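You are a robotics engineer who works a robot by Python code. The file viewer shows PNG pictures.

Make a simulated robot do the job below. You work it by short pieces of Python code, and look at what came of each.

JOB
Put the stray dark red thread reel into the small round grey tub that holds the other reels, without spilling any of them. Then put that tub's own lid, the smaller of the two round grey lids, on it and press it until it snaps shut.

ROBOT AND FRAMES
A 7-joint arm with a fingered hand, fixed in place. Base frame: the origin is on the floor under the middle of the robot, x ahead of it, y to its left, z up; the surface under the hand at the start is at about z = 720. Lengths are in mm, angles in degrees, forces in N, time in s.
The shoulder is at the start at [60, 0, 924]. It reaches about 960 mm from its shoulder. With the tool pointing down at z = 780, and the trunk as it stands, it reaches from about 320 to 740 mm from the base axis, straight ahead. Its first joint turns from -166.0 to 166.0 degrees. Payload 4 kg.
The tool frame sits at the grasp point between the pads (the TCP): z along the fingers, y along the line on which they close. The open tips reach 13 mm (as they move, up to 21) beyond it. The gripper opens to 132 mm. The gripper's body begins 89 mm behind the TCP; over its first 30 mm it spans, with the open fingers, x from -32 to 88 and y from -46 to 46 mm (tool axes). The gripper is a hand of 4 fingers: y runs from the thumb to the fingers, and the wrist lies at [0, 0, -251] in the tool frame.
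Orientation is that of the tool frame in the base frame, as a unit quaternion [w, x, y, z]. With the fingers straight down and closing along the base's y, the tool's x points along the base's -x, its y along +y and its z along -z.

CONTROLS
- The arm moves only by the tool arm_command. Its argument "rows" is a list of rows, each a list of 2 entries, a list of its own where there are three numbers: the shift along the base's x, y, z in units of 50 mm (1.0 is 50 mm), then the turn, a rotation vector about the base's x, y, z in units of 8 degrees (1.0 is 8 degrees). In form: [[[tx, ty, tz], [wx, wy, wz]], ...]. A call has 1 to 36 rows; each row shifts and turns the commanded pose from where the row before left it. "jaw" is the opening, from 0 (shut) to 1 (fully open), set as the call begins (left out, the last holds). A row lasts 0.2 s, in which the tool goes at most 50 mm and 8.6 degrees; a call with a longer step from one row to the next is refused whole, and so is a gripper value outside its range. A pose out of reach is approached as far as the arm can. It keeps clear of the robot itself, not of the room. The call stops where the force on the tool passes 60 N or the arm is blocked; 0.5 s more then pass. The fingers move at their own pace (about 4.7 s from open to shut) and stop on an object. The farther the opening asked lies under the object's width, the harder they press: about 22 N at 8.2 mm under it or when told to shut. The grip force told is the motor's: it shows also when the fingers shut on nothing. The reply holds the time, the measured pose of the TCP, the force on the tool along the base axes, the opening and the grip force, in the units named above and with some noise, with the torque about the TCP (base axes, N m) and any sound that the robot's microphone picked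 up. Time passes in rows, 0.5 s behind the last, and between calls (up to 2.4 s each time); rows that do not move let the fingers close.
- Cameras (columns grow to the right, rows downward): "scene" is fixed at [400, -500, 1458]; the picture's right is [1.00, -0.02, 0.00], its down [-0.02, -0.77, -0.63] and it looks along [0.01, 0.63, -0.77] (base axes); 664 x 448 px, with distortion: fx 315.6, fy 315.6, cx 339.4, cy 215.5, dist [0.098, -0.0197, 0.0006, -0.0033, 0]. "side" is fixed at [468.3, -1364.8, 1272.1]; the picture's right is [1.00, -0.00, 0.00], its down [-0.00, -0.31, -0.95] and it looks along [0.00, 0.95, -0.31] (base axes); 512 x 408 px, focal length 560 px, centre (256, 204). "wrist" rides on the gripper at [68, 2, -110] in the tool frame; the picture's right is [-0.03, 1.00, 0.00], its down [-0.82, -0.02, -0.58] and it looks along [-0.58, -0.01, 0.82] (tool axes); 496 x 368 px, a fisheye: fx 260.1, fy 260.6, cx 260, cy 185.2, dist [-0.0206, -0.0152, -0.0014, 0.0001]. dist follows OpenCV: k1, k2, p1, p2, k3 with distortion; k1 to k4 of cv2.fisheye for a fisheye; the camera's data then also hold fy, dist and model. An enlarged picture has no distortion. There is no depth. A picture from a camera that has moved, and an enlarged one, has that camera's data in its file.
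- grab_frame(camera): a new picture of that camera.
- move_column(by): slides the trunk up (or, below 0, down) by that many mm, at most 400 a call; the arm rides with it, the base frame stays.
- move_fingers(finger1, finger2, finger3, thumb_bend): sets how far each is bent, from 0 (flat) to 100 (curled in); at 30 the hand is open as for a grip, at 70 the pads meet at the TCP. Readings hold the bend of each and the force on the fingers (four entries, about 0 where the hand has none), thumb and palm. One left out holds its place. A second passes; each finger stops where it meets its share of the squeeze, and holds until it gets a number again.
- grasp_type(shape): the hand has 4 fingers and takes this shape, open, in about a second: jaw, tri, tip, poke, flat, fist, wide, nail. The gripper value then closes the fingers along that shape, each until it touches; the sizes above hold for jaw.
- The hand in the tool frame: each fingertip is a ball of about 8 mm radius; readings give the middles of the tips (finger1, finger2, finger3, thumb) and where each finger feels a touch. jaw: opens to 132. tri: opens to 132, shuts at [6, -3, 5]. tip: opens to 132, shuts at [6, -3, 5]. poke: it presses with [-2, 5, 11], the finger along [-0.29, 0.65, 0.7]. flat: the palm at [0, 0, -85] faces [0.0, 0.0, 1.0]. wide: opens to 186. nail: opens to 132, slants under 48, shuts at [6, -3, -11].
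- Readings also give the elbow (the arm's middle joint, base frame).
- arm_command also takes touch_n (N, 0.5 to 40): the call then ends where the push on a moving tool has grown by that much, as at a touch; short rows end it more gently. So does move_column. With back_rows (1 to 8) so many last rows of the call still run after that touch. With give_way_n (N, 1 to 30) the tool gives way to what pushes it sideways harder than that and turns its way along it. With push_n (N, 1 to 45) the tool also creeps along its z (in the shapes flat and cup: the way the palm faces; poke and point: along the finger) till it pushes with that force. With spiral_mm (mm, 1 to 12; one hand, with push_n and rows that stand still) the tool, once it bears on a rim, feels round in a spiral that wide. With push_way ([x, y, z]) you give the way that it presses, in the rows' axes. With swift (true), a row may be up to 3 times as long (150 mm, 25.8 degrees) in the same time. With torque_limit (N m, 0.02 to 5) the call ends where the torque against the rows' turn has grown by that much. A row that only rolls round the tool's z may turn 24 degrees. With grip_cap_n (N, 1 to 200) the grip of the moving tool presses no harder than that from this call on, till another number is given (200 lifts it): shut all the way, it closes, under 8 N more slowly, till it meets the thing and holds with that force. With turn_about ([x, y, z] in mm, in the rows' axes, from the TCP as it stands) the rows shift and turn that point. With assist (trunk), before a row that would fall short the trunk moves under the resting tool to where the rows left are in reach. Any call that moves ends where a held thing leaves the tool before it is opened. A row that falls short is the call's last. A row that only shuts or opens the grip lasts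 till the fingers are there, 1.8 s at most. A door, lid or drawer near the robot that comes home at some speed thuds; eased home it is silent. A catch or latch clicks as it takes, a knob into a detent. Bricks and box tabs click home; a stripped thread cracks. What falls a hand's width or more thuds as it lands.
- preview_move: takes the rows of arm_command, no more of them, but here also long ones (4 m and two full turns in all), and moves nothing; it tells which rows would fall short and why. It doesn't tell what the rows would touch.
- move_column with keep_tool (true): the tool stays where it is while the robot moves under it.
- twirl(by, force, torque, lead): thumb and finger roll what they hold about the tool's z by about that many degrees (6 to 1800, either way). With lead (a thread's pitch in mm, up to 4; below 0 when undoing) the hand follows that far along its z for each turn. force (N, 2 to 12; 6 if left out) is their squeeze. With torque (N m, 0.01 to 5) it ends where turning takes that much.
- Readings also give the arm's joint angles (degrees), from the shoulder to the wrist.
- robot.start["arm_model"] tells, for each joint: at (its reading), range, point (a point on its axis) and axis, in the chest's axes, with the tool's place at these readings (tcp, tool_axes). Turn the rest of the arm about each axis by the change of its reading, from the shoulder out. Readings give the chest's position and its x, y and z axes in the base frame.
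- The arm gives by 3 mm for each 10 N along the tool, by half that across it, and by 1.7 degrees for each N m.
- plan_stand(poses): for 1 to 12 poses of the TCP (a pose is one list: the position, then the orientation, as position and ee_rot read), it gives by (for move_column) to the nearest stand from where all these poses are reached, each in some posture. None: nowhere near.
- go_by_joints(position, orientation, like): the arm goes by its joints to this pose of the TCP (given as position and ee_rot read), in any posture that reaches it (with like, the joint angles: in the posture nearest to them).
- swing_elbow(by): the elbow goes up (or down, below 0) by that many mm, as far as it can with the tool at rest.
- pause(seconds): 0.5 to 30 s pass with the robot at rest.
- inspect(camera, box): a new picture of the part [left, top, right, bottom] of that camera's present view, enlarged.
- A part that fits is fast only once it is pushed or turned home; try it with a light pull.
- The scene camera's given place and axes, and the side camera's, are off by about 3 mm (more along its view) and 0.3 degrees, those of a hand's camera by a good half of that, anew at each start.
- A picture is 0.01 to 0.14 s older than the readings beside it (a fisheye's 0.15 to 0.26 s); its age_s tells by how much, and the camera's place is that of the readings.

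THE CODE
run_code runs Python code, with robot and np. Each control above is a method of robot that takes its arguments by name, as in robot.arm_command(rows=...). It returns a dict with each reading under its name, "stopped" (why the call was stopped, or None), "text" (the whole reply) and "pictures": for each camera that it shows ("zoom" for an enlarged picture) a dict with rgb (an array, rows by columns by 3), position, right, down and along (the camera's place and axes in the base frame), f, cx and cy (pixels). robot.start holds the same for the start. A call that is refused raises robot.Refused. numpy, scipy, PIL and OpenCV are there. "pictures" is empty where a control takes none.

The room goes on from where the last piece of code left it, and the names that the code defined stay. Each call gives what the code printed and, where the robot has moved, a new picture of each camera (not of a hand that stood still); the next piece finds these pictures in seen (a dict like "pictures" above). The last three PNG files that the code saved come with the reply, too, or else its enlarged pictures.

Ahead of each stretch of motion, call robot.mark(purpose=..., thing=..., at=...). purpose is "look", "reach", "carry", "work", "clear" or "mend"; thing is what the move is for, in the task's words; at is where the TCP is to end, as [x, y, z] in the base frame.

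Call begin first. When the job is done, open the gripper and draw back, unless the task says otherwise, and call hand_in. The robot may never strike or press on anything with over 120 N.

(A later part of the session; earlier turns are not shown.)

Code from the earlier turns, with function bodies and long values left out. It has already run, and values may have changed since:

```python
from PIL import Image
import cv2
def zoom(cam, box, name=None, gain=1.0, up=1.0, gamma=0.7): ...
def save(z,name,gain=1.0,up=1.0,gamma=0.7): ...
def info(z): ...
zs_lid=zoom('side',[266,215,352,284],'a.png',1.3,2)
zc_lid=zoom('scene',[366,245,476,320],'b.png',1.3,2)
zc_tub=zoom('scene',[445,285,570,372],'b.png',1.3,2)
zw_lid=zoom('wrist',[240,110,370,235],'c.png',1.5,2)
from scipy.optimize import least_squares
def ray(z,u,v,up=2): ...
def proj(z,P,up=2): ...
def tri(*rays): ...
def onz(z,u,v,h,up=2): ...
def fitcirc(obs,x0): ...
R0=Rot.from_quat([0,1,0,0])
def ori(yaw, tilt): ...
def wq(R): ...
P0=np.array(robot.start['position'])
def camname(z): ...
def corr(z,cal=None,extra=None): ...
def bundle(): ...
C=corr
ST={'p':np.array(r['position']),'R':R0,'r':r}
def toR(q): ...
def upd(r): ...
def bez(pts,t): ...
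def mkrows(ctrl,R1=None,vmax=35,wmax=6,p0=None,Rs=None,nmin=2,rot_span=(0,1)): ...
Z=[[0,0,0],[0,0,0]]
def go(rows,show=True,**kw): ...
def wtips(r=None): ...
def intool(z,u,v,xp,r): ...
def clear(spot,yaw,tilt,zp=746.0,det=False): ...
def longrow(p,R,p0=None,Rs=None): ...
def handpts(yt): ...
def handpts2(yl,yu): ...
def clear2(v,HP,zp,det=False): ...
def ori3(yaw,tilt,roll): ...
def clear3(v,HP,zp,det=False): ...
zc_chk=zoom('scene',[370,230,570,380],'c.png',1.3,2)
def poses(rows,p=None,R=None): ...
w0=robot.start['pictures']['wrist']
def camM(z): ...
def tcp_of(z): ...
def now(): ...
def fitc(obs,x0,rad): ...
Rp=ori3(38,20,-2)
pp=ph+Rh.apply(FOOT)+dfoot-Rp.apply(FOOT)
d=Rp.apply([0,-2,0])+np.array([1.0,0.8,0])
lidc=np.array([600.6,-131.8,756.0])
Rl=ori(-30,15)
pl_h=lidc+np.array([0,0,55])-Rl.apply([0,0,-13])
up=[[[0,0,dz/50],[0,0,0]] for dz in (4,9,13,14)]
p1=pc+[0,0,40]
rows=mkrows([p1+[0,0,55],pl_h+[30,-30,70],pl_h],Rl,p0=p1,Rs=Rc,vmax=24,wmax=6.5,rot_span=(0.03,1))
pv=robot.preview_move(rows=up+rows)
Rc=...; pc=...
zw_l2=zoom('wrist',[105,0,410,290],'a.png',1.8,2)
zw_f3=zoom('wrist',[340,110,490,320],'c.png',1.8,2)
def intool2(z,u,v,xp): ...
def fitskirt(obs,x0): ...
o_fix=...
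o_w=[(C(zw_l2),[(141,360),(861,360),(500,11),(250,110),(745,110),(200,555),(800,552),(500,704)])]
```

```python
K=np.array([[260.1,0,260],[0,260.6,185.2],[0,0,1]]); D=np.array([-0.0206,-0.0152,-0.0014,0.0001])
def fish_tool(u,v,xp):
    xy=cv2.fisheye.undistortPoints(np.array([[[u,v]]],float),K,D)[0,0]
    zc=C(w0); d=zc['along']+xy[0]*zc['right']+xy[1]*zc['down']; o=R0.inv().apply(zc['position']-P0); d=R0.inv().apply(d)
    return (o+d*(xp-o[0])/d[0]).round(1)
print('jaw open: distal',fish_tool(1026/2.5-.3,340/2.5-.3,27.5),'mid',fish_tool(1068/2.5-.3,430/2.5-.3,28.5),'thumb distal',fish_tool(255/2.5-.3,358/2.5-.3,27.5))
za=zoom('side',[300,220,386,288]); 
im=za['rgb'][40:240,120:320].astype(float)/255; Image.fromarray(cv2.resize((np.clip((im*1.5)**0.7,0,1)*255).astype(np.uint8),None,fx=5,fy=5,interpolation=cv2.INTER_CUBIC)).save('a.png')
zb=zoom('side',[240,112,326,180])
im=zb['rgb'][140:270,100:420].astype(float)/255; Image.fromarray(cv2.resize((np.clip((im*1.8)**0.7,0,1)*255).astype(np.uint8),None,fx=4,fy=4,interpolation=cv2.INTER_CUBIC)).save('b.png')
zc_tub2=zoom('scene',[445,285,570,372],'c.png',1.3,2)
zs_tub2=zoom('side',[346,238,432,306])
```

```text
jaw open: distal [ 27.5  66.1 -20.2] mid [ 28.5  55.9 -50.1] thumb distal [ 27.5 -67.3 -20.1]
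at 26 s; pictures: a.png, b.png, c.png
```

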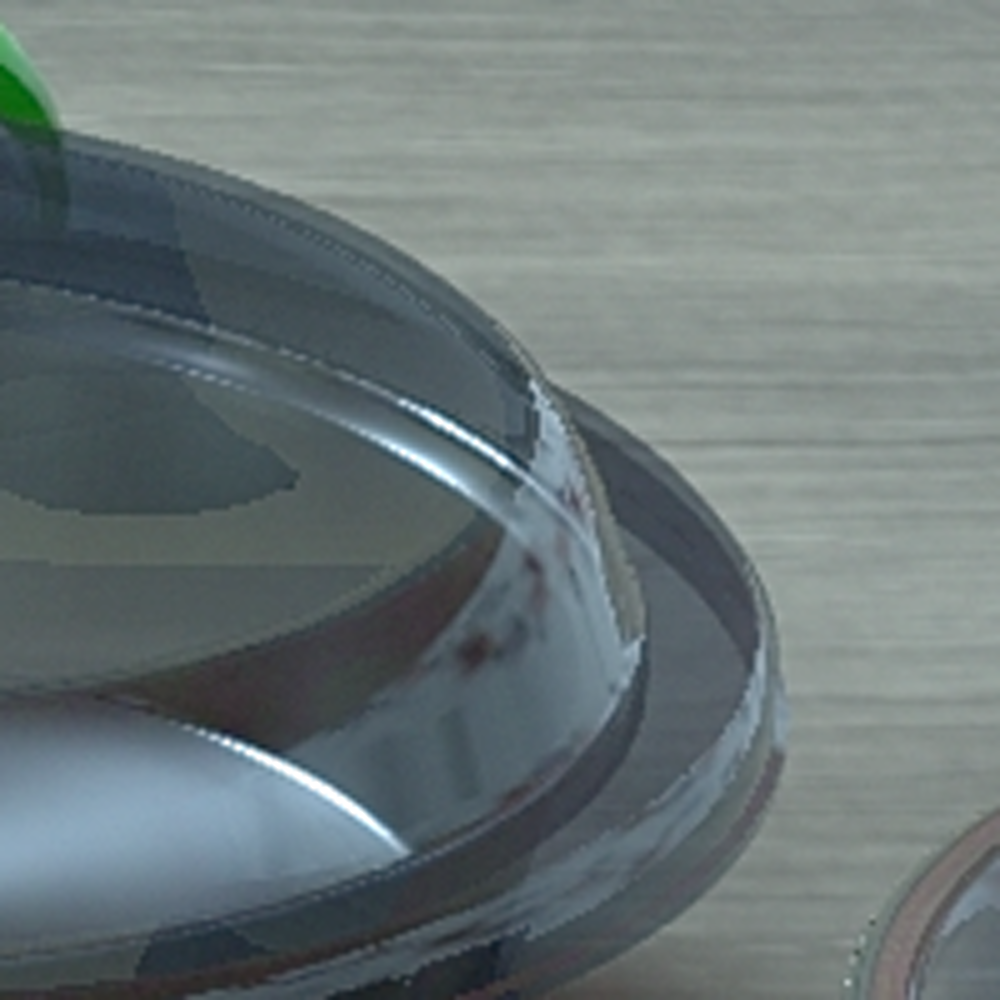

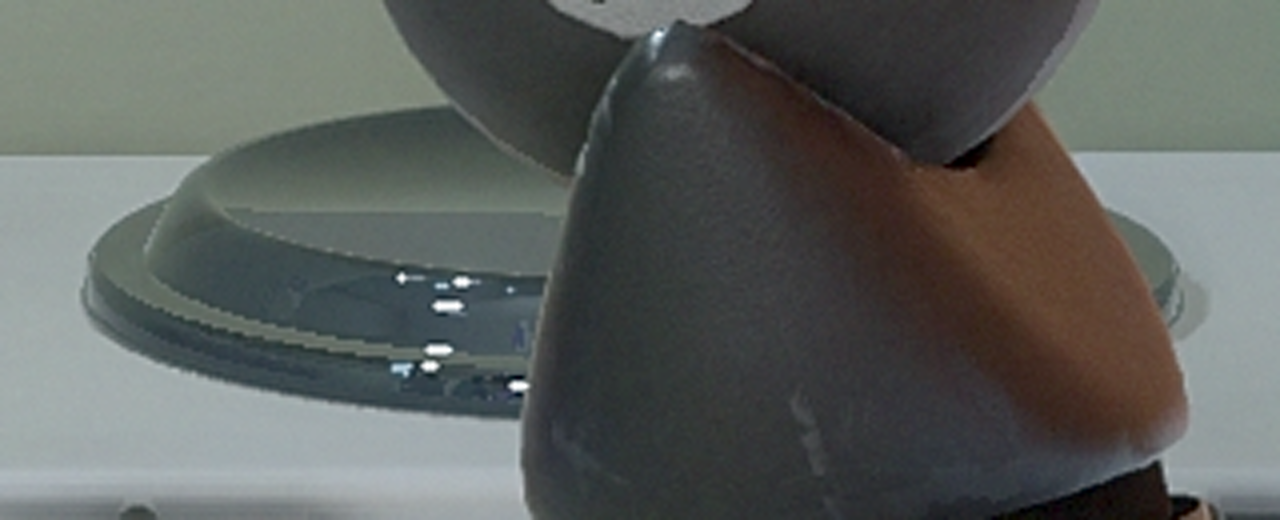

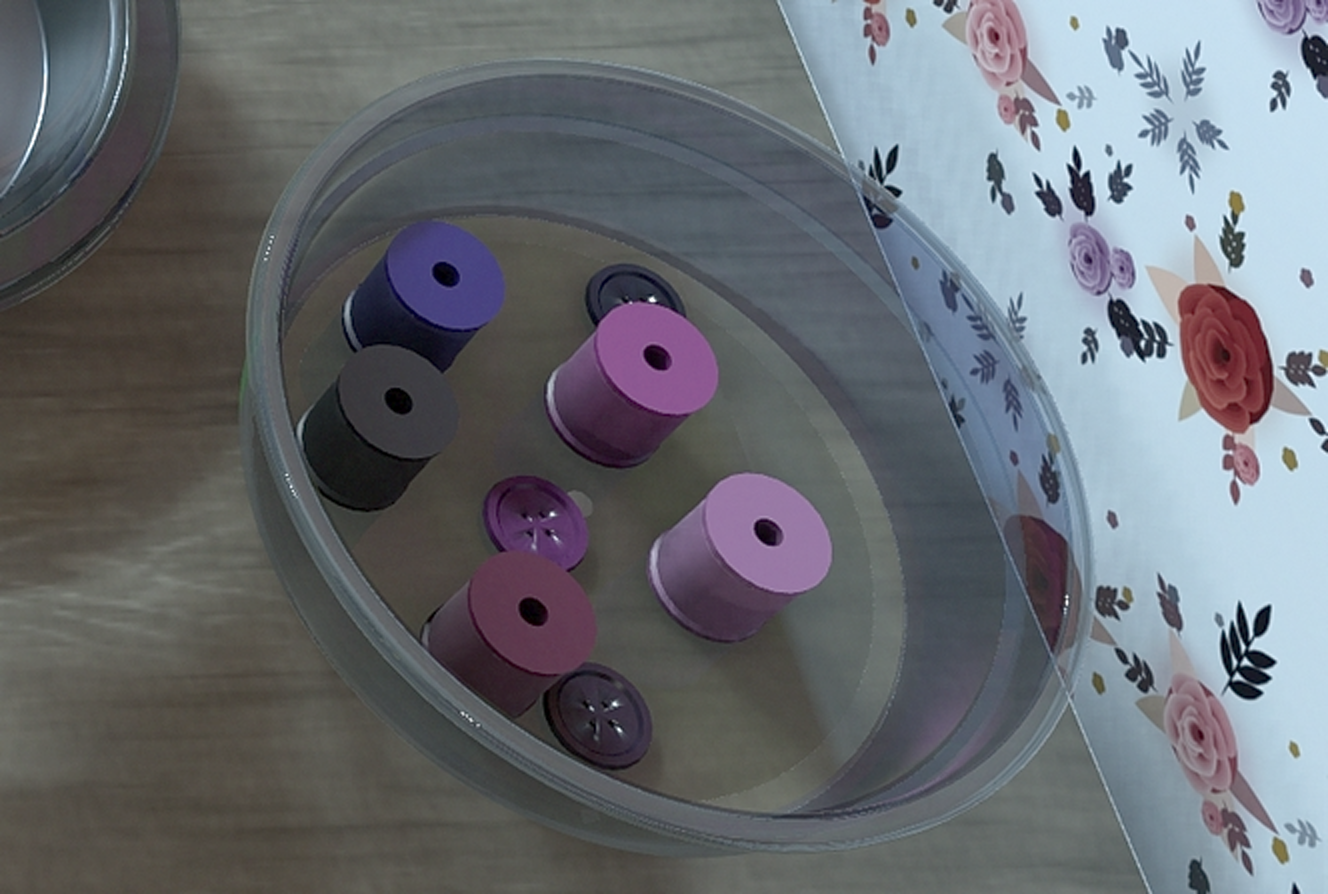

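```python
lidc=np.array([600.3,-131.0])
TM=np.array([-0.3,0,4.0])
pg=np.array([lidc[0],lidc[1],774.5])-Rl.apply(TM)
robot.mark(purpose='reach', thing='the smaller round grey lid', at=pg.round(1).tolist())
rows=mkrows([pg],Rl,p0=pc,Rs=Rc,vmax=7)
r=go(rows,jaw=0.83,touch_n=3); pc=pg; print(pg,now()[0]); t=ST['p']+ST['R'].apply(np.array(r['fingertips'])); print(t.round(1),np.linalg.norm(t[:,:2]-lidc,axis=1))
zw_l3=zoom('wrist',[70,0,450,320],'a.png',1.8,2)
zs_l3=zoom('side',[266,210,352,279],'b.png',1.4,2)
```

```text
clock: 27.8
position: [600.1, -130.5, 783.3]
ee_rot: [0.128, 0.258, 0.957, -0.034]
ft_force: [0.2, -1.0, 0.4]
torque: [-0.01, -0.03, -0.02]
finger_gap: 150.8
gripper_force: 0.1
shape: wide
bend: [19.0, 20.0, 20.0, 17.0]
finger forces: [0.0, 0.0, 0.0, 0.0, 0.0, 0.2]
fingertips: [[17.6, 86.1, -1.7], [-17.5, 84.7, -1.1], [-17.5, -85.2, -2.4], [18.5, -85.9, -1.4]]
joint angles: [-0.1, 32.1, -15.4, 101.5, 6.2, 32.9, -76.6]
elbow: [288.5, -6.0, 1220.8]
joints allow a turn about the tool's z of: [290.0, -150.0]
trunk travel left (down, up): [-370.0, 220.0]
chest position: [-1.2, 0.2, 924.3]
chest axes: [[1.0, -0.0001, -0.0002], [0.0001, 1.0, 0.0], [0.0002, 0.0, 1.0]]
stopped in row 5: the force on the tool changed by as much as was asked; the commanded pose now lies on the row's line, as far along as the tool got
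[ 599.15246964 -130.33747304  778.28605759] [ 598.82260573 -130.53826761  780.94018033]
[[ 627.2  -47.4  777.9]
 [ 655.8  -65.7  786.6]
 [ 569.9 -212.3  787.9]
 [ 539.8 -195.6  777.4]] [87.8191714  85.69338492 86.80438126 88.47283275]
at 28 s; pictures: scene, wrist, side, a.png, b.png
```

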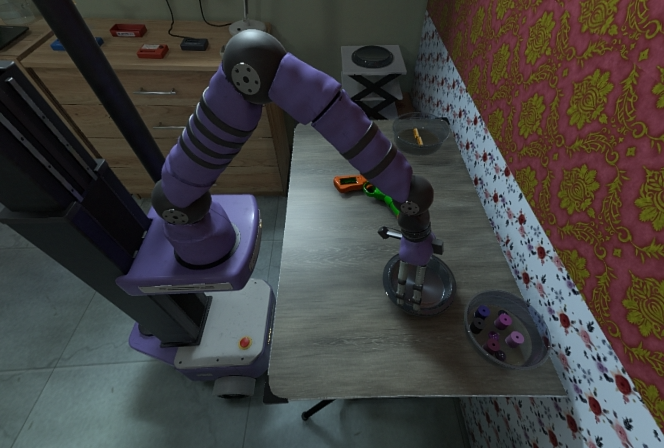

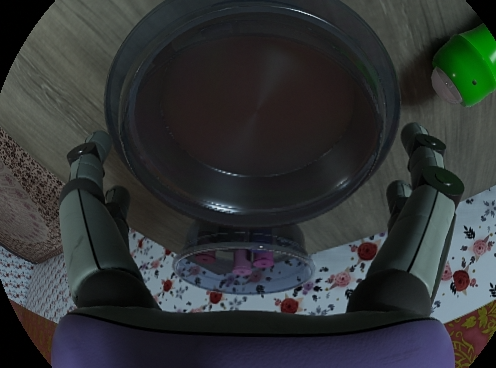

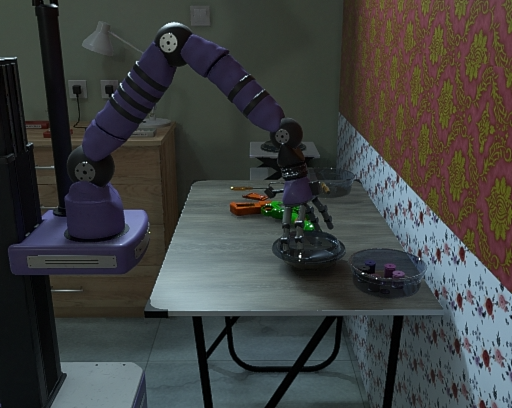

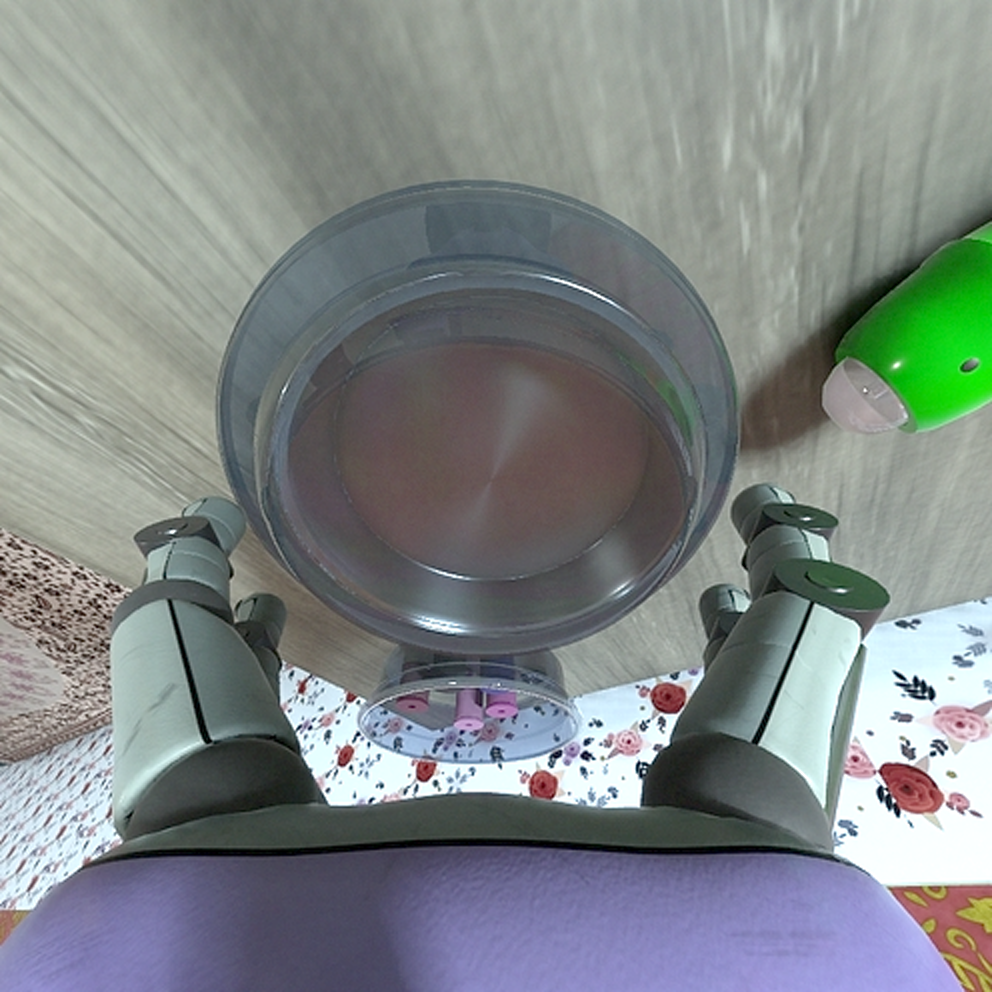

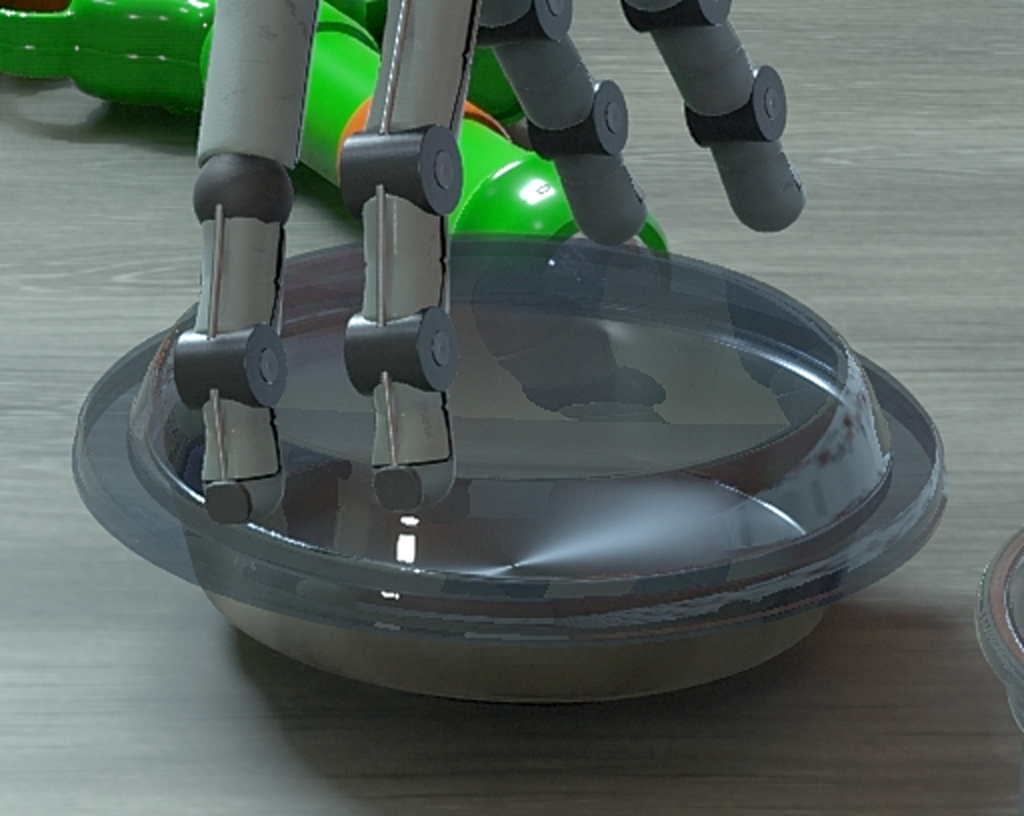

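```python
r=upd(robot.pause(seconds=0.5)); print(r['text'])
print(robot.preview_move(rows=[Z])['text'])
p,R=now(); t=p+R.apply(np.array(r['fingertips'])); print(t.round(1)); print(proj(C(zs_l3),t).round(0)); print(proj(C(zw_l3),t).round(0))
o3=[(C(zs_l3),[(72,455),(947,480),(510,643),(190,575),(840,590)]),(C(zw_l3),[(215,420),(740,420),(470,180),(300,245),(650,245),(480,655)])]
print(fitskirt(o3,[600,-132,87,754,759.6]))
zc_l3=zoom('scene',[366,245,476,320],'a.png',1.4,2)
zw_a=zoom('wrist',[60,80,200,220],'b.png',1.8,2)
zw_b=zoom('wrist',[320,70,460,210],'c.png',1.8,2)
```

```text
clock: 28.3
position: [600.1, -130.5, 783.4]
ee_rot: [0.128, 0.258, 0.957, -0.034]
ft_force: [0.5, -0.3, -1.0]
mean force: [-0.08, 0.09, 0.06]
torque: [-0.02, 0.0, 0.03]
finger_gap: 151.6
gripper_force: 0.0
shape: wide
bend: [19.0, 20.0, 20.0, 15.0]
finger forces: [0.0, 0.0, 0.0, 0.0, 0.1, 0.1]
fingertips: [[17.6, 86.1, -1.7], [-17.5, 84.7, -1.1], [-17.5, -85.2, -2.4], [18.5, -85.9, -1.4]]
joint angles: [-0.1, 32.1, -15.4, 101.5, 6.2, 32.9, -76.6]
elbow: [288.5, -6.0, 1220.8]
trunk travel left (down, up): [-370.0, 220.0]
chest position: [-1.2, 0.2, 924.3]
chest axes: [[1.0, -0.0001, -0.0002], [0.0001, 1.0, 0.0], [0.0002, 0.0, 1.0]]
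every row is in reach
fingertips at the last pose, as now bent (base frame): [[628.0, -47.0, 780.0], [657.0, -66.0, 788.0], [572.0, -213.0, 789.0], [542.0, -196.0, 779.0]]
[[ 627.3  -47.4  778.1]
 [ 656.   -65.7  786.7]
 [ 570.1 -212.3  788. ]
 [ 539.9 -195.6  777.5]]
[[611. 202.]
 [759. 194.]
 [403. 461.]
 [237. 478.]]
[[773. 514.]
 [729. 605.]
 [258. 615.]
 [212. 523.]]
(array([ 597.7, -133.6,   87. ,  754.8,  760.9]), array([ 0.1,  0.4,  0.5, -0.3, -0.5, -0.8, -1.6,  1.5, -0.7,  0.1,  2.4]))
at 28 s; pictures: scene, wrist, side, a.png, b.png, c.png
```

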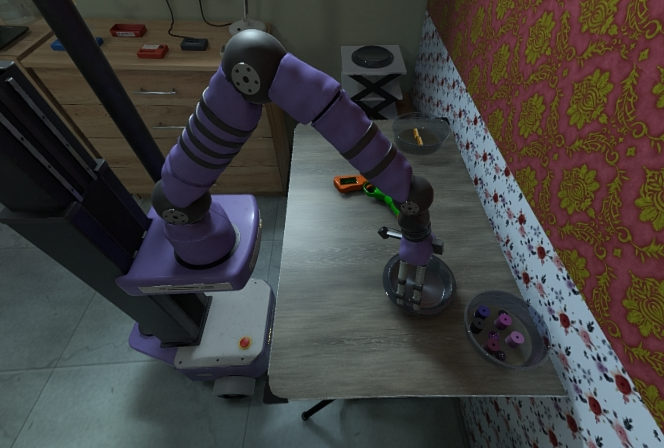

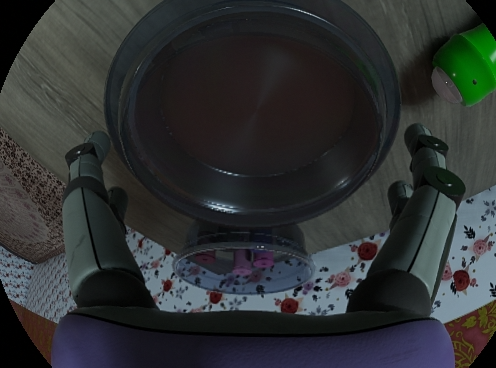

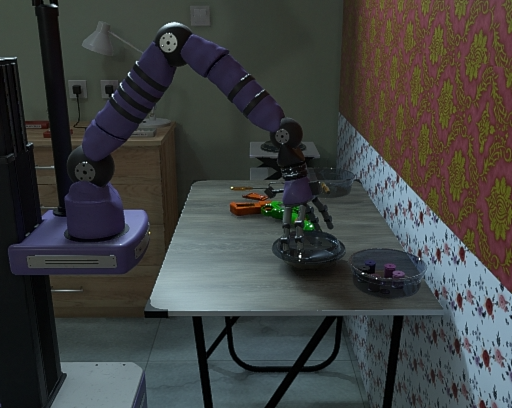

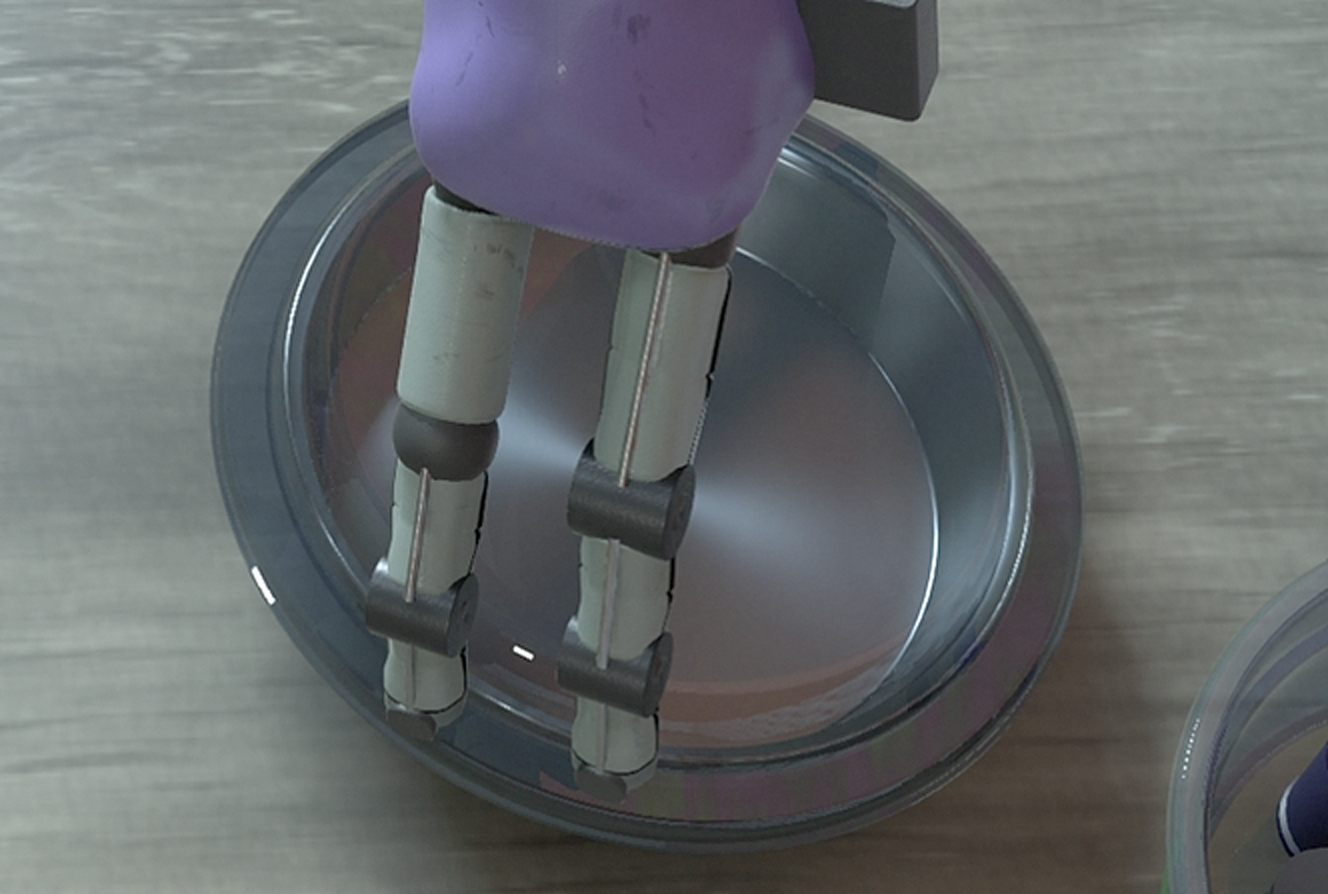

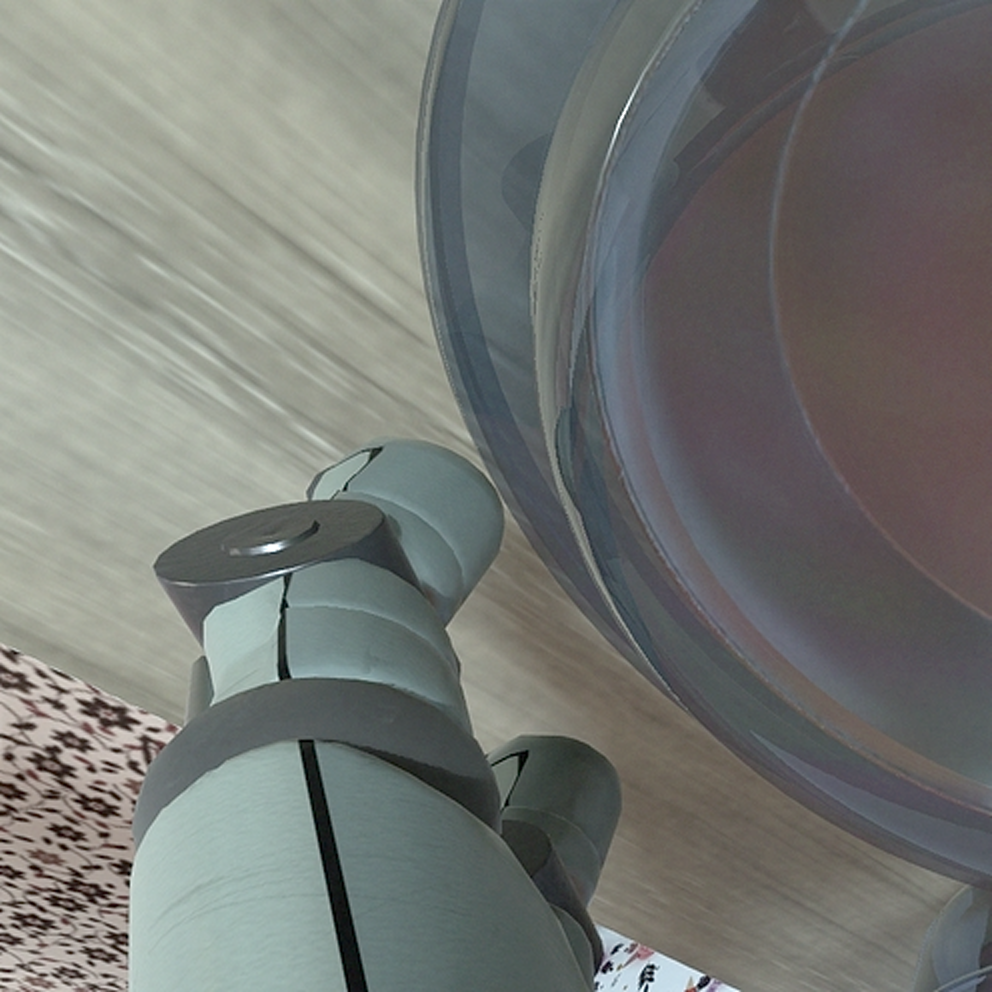

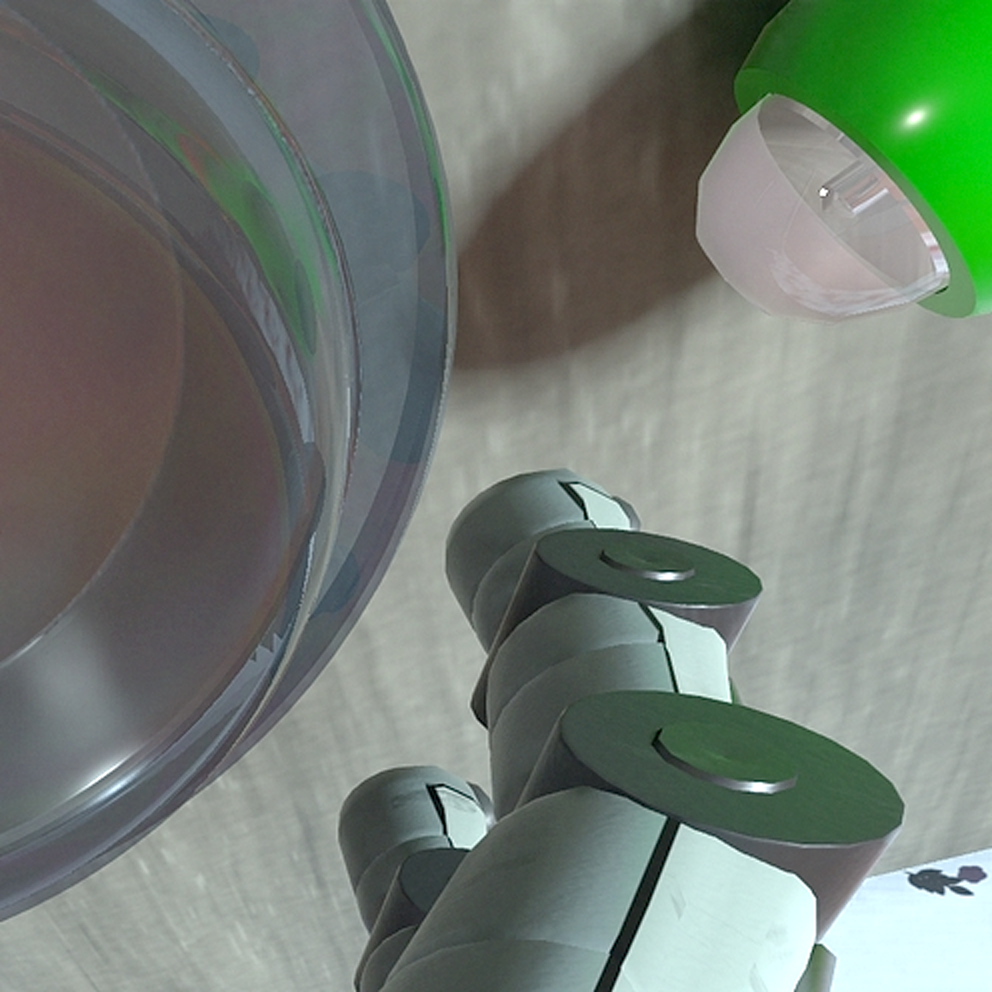

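```python
lidc=np.array([598.0,-133.5])
d=np.array([-0.7,-3.0,-3.0])
r=go([[(d/100).tolist(),[0,0,0]]]*2,touch_n=2)
p,R=now(); t=p+R.apply(np.array(r['fingertips'])); print(t.round(1),np.linalg.norm(t[:,:2]-lidc,axis=1))
zw_l3=zoom('wrist',[70,0,450,320],'a.png',1.8,2)
zs_l3=zoom('side',[266,210,352,279],'b.png',1.4,2); print(proj(C(zs_l3),t).round(0))
```

```text
clock: 29.2
position: [599.8, -134.5, 779.8]
ee_rot: [0.128, 0.258, 0.957, -0.034]
ft_force: [-0.1, 0.1, 0.1]
torque: [-0.01, 0.0, -0.01]
finger_gap: 151.6
gripper_force: 0.1
shape: wide
bend: [19.0, 20.0, 20.0, 15.0]
finger forces: [0.1, 0.1, 0.0, 0.1, 0.1, 0.0]
fingertips: [[17.6, 86.1, -1.7], [-17.5, 84.7, -1.1], [-17.5, -85.2, -2.4], [18.5, -85.9, -1.4]]
joint angles: [0.5, 32.4, -15.2, 101.4, 6.3, 32.6, -77.1]
elbow: [290.7, -10.9, 1215.9]
joints allow a turn about the tool's z of: [290.0, -150.0]
trunk travel left (down, up): [-370.0, 220.0]
chest position: [-1.2, 0.2, 924.3]
chest axes: [[1.0, -0.0001, -0.0002], [0.0001, 1.0, 0.0], [0.0002, 0.0, 1.0]]
[[ 628.   -51.   776.2]
 [ 656.7  -69.2  784.9]
 [ 571.1 -216.   786.1]
 [ 541.  -199.3  775.6]] [87.83048833 87.04327897 86.77605638 87.07848936]
[[616. 217.]
 [764. 208.]
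 [410. 479.]
 [243. 496.]]
at 29 s; pictures: scene, wrist, side, a.png, b.png
```

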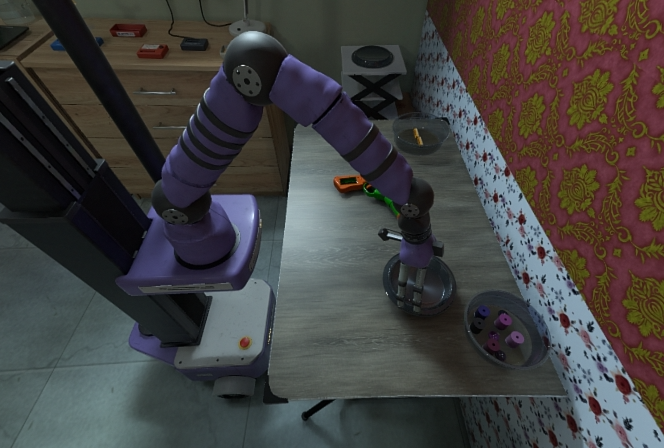

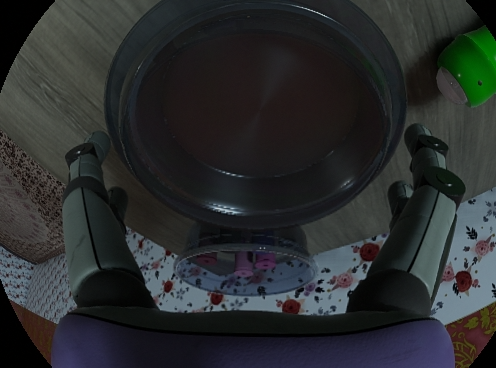

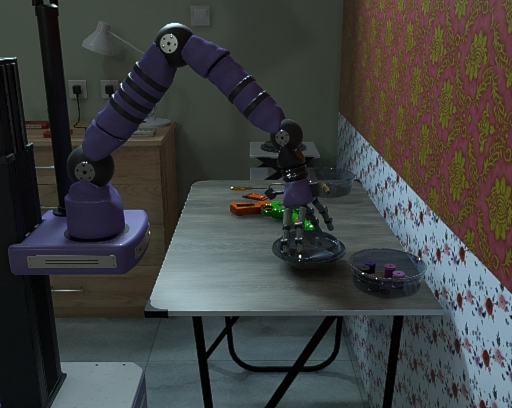

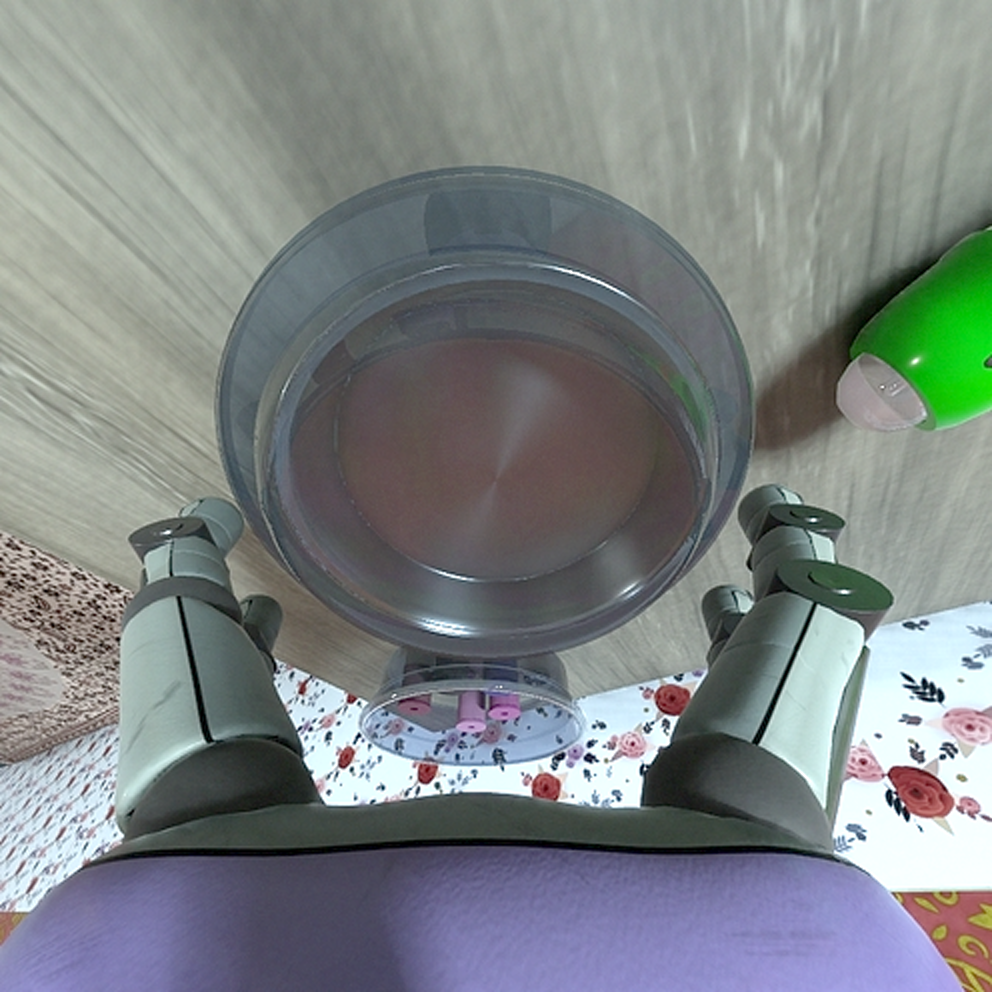

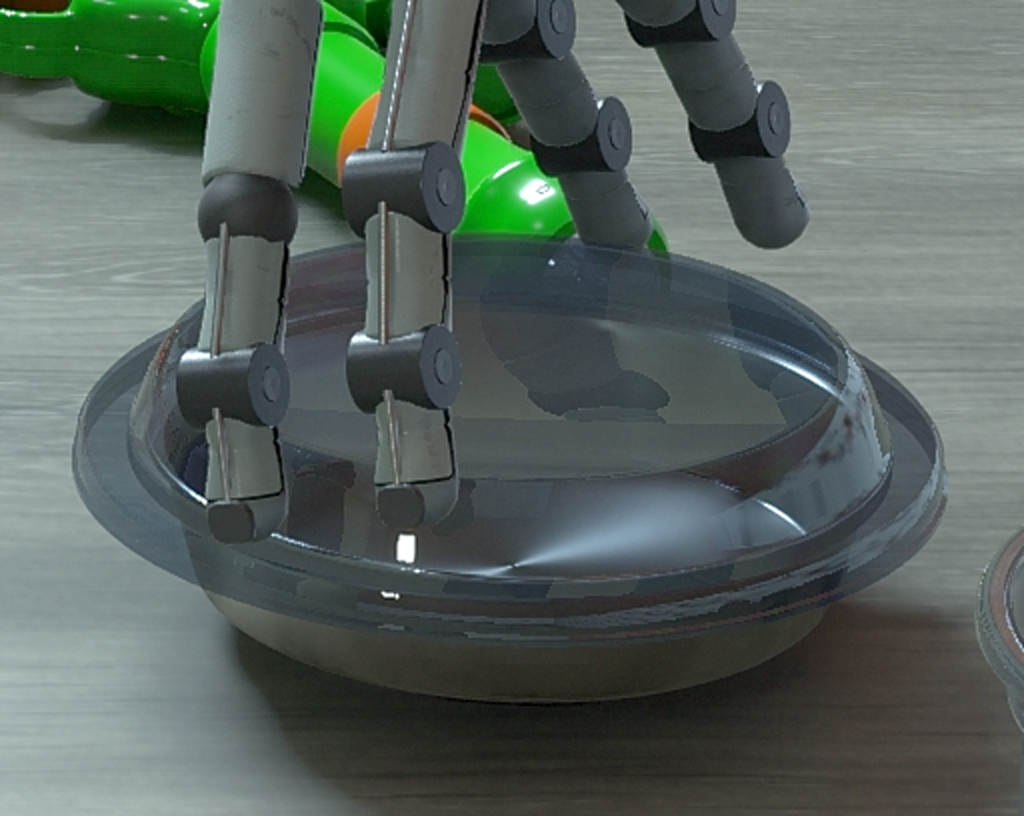

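```python
r=go([[[0,0,-1.0/50],[0,0,0]],Z,Z,Z],jaw=0.55,grip_cap_n=7.5)
p,R=now(); t=p+R.apply(np.array(r['fingertips'])); print(t.round(1),np.linalg.norm(t[:,:2]-lidc,axis=1))
def touches(r,c):
    for q in r.get('touch',[]) or []:
        try:
            w=ST['p']+ST['R'].apply(np.array(q,float)); print('  touch',w.round(1),'radius',np.linalg.norm(w[:2]-c).round(1))
        except Exception: print('  -')
touches(r,lidc)
zw_l3=zoom('wrist',[70,0,450,320],'a.png',1.8,2)
zs_l3=zoom('side',[266,210,352,279],'b.png',1.4,2); print(proj(C(zs_l3),t).round(0))
```

```text
clock: 30.5
position: [599.3, -134.0, 780.3]
ee_rot: [0.13, 0.258, 0.957, -0.036]
ft_force: [0.1, 0.6, 4.0]
mean force: [0.03, 0.47, 2.02]
torque: [0.0, -0.04, 0.0]
finger_gap: 130.2
gripper_force: 7.7
shape: wide
bend: [28.0, 32.0, 32.0, 31.0]
finger forces: [4.6, 5.9, 6.7, 0.1, 3.3, 0.0]
fingertips: [[17.7, 77.1, 3.1], [-17.7, 70.0, 4.9], [-17.9, -71.9, 4.6], [18.1, -76.4, 2.2]]
touch: [[17.9, 70.4, 5.2], [-16.1, 65.5, 7.0], [-16.2, -66.8, 6.1], [17.4, -71.8, 4.1]]
joint angles: [0.4, 32.3, -15.2, 101.6, 6.3, 32.4, -77.0]
elbow: [288.8, -12.8, 1218.8]
joints allow a turn about the tool's z of: [290.0, -150.0]
trunk travel left (down, up): [-370.0, 220.0]
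chest position: [-1.5, -1.0, 924.1]
chest axes: [[1.0, -0.0001, 0.0], [0.0001, 1.0, -0.0001], [0.0, 0.0001, 1.0]]
[[ 623.5  -57.7  771.6]
 [ 649.8  -81.3  779.3]
 [ 578.5 -204.   779.5]
 [ 545.7 -190.1  772.2]] [79.94236311 73.54731373 73.11018294 77.04509303]
  touch [620.4 -63.7 769.6] radius 73.3
  touch [646.7 -84.7 776.9] radius 68.9
  touch [ 580.  -198.9  777.6] radius 67.9
  touch [ 549.  -186.7  770.6] radius 72.3
[[597. 248.]
 [737. 254.]
 [443. 485.]
 [265. 493.]]
at 31 s; pictures: scene, wrist, side, a.png, b.png
```

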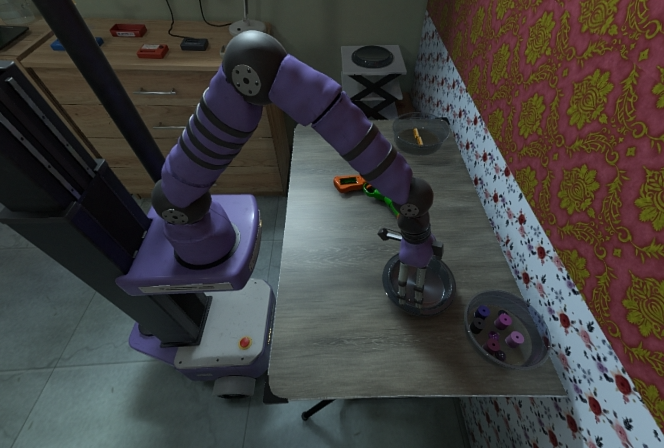

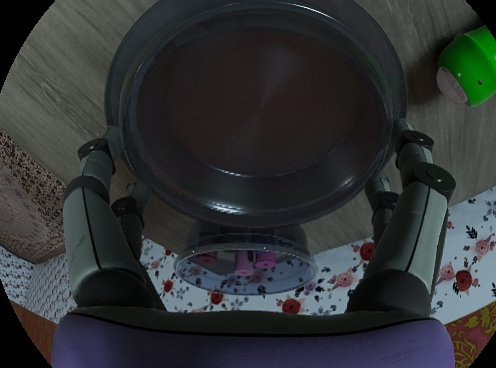

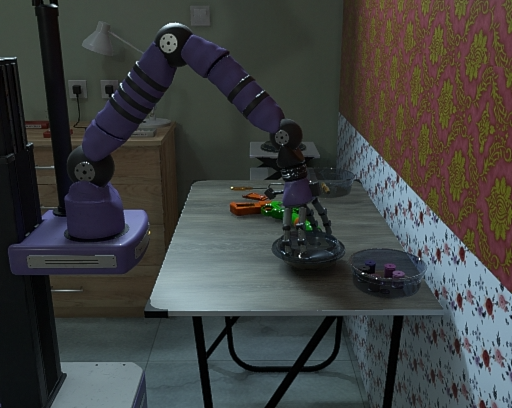

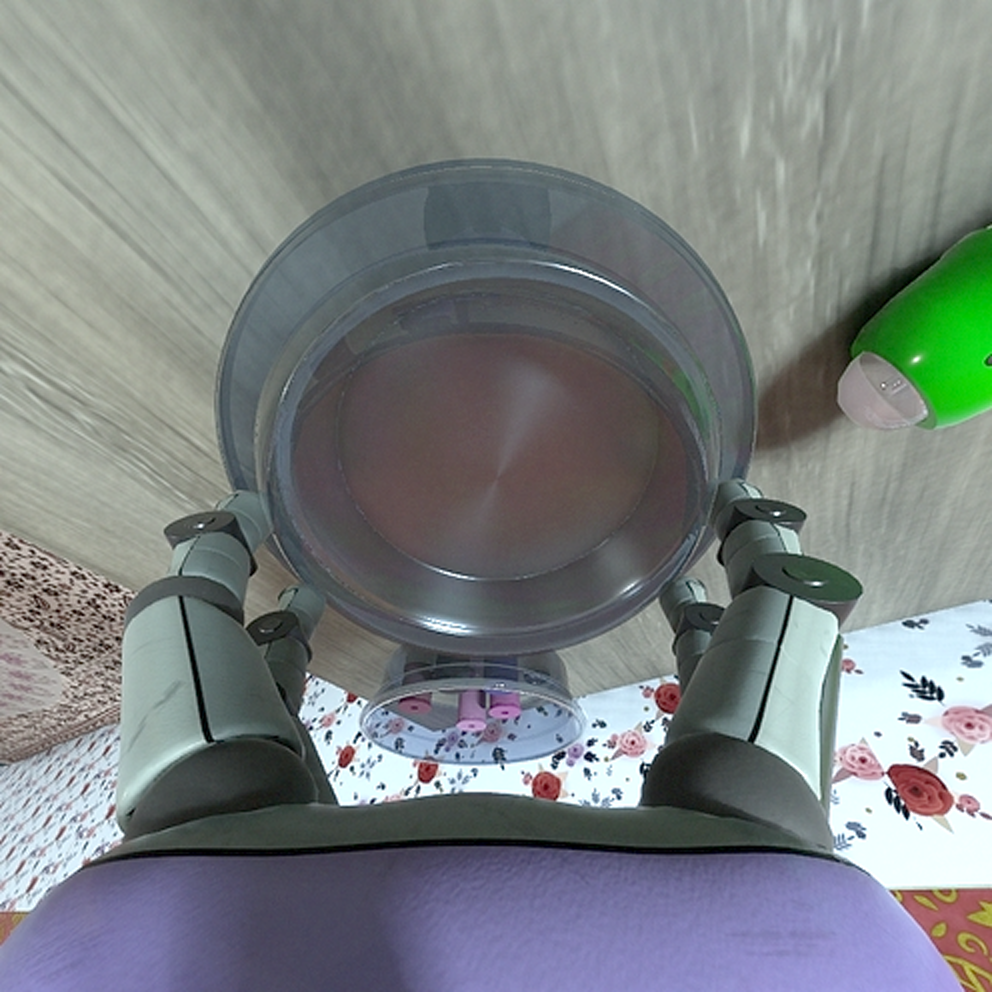

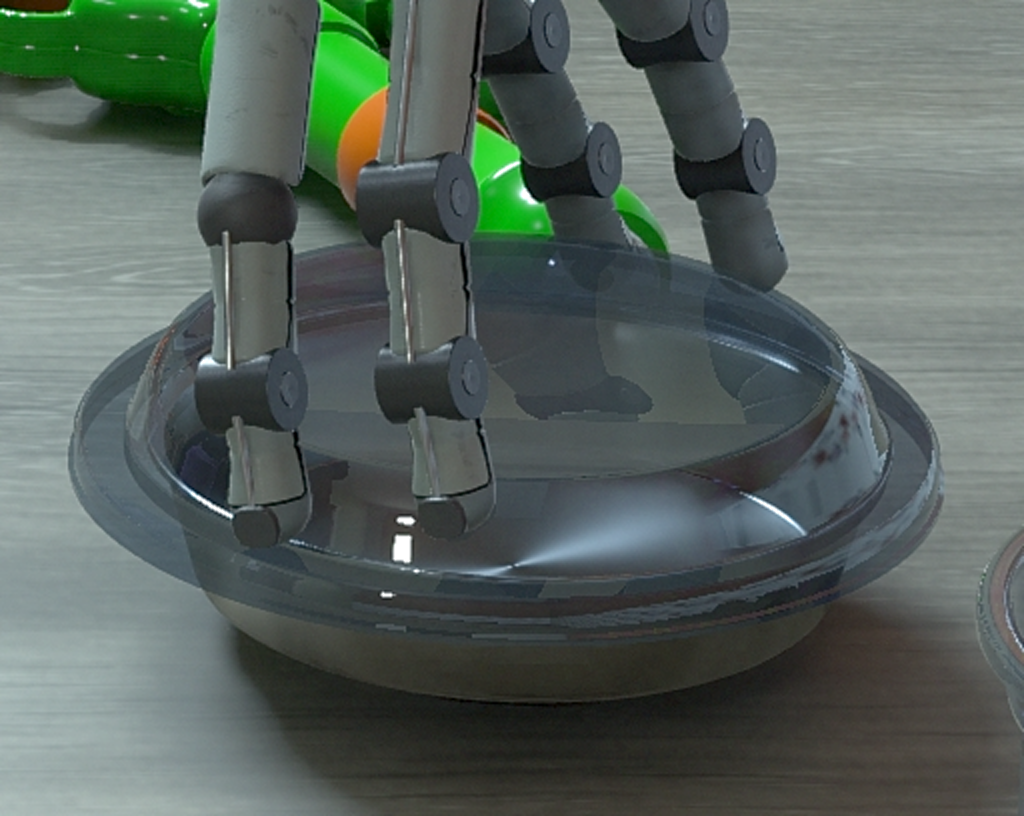

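```python
tubc=np.array([760.0,-247.2])+(onz(C(zc_tub2),657,357,753.8)-onz(C(zc_tub),664,355,753.8))[:2]; print(tubc)
robot.mark(purpose='carry', thing='the smaller round grey lid', at=[float(tubc[0].round(1)),float(tubc[1].round(1)),796])
p_grip,R_grip=ST['p'].copy(),ST['R']
r=go([[[0,0,dz/50],[0,0,0]] for dz in (2,4,6,5,3)])
p,R=now(); print(p); touches(r,lidc)
zw_l4=zoom('wrist',[70,0,450,320],'a.png',1.8,2)
zs_l4=zoom('side',[266,210,352,279],'b.png',1.4,2)
zc_l4=zoom('scene',[366,245,476,320],'c.png',1.4,2)
```

```text
[ 758.32893798 -247.5995693 ]
clock: 31.8
position: [600.0, -133.0, 797.2]
ee_rot: [0.128, 0.259, 0.957, -0.036]
ft_force: [0.0, -0.3, 0.8]
torque: [-0.01, 0.02, 0.01]
finger_gap: 128.1
gripper_force: 7.6
shape: wide
bend: [29.0, 32.0, 32.0, 31.0]
finger forces: [4.0, 5.3, 6.2, 0.0, 2.9, 0.1]
fingertips: [[17.8, 76.4, 4.6], [-18.3, 70.2, 6.3], [-17.9, -71.2, 5.9], [20.2, -77.3, 2.8]]
touch: [[18.4, 70.3, 5.7], [-16.4, 65.0, 6.8], [-15.4, -65.4, 6.5], [18.2, -71.0, 6.3]]
joint angles: [0.2, 30.7, -15.5, 100.5, 5.6, 35.1, -76.6]
elbow: [280.7, -11.7, 1223.8]
joints allow a turn about the tool's z of: [290.0, -150.0]
trunk travel left (down, up): [-370.0, 220.0]
chest position: [-1.4, -1.1, 924.0]
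chest axes: [[1.0, -0.0001, -0.0002], [0.0001, 1.0, 0.0], [0.0002, 0.0, 1.0]]
[ 599.80174082 -133.08138618  798.48056808]
  touch [621.1 -64.2 788.1] radius 73.1
  touch [647.7 -85.8 796.2] radius 68.9
  touch [ 581.2 -197.9  796.3] radius 66.6
  touch [ 550.4 -186.5  787.6] radius 71.2
at 32 s; pictures: scene, wrist, side, a.png, b.png, c.png
```

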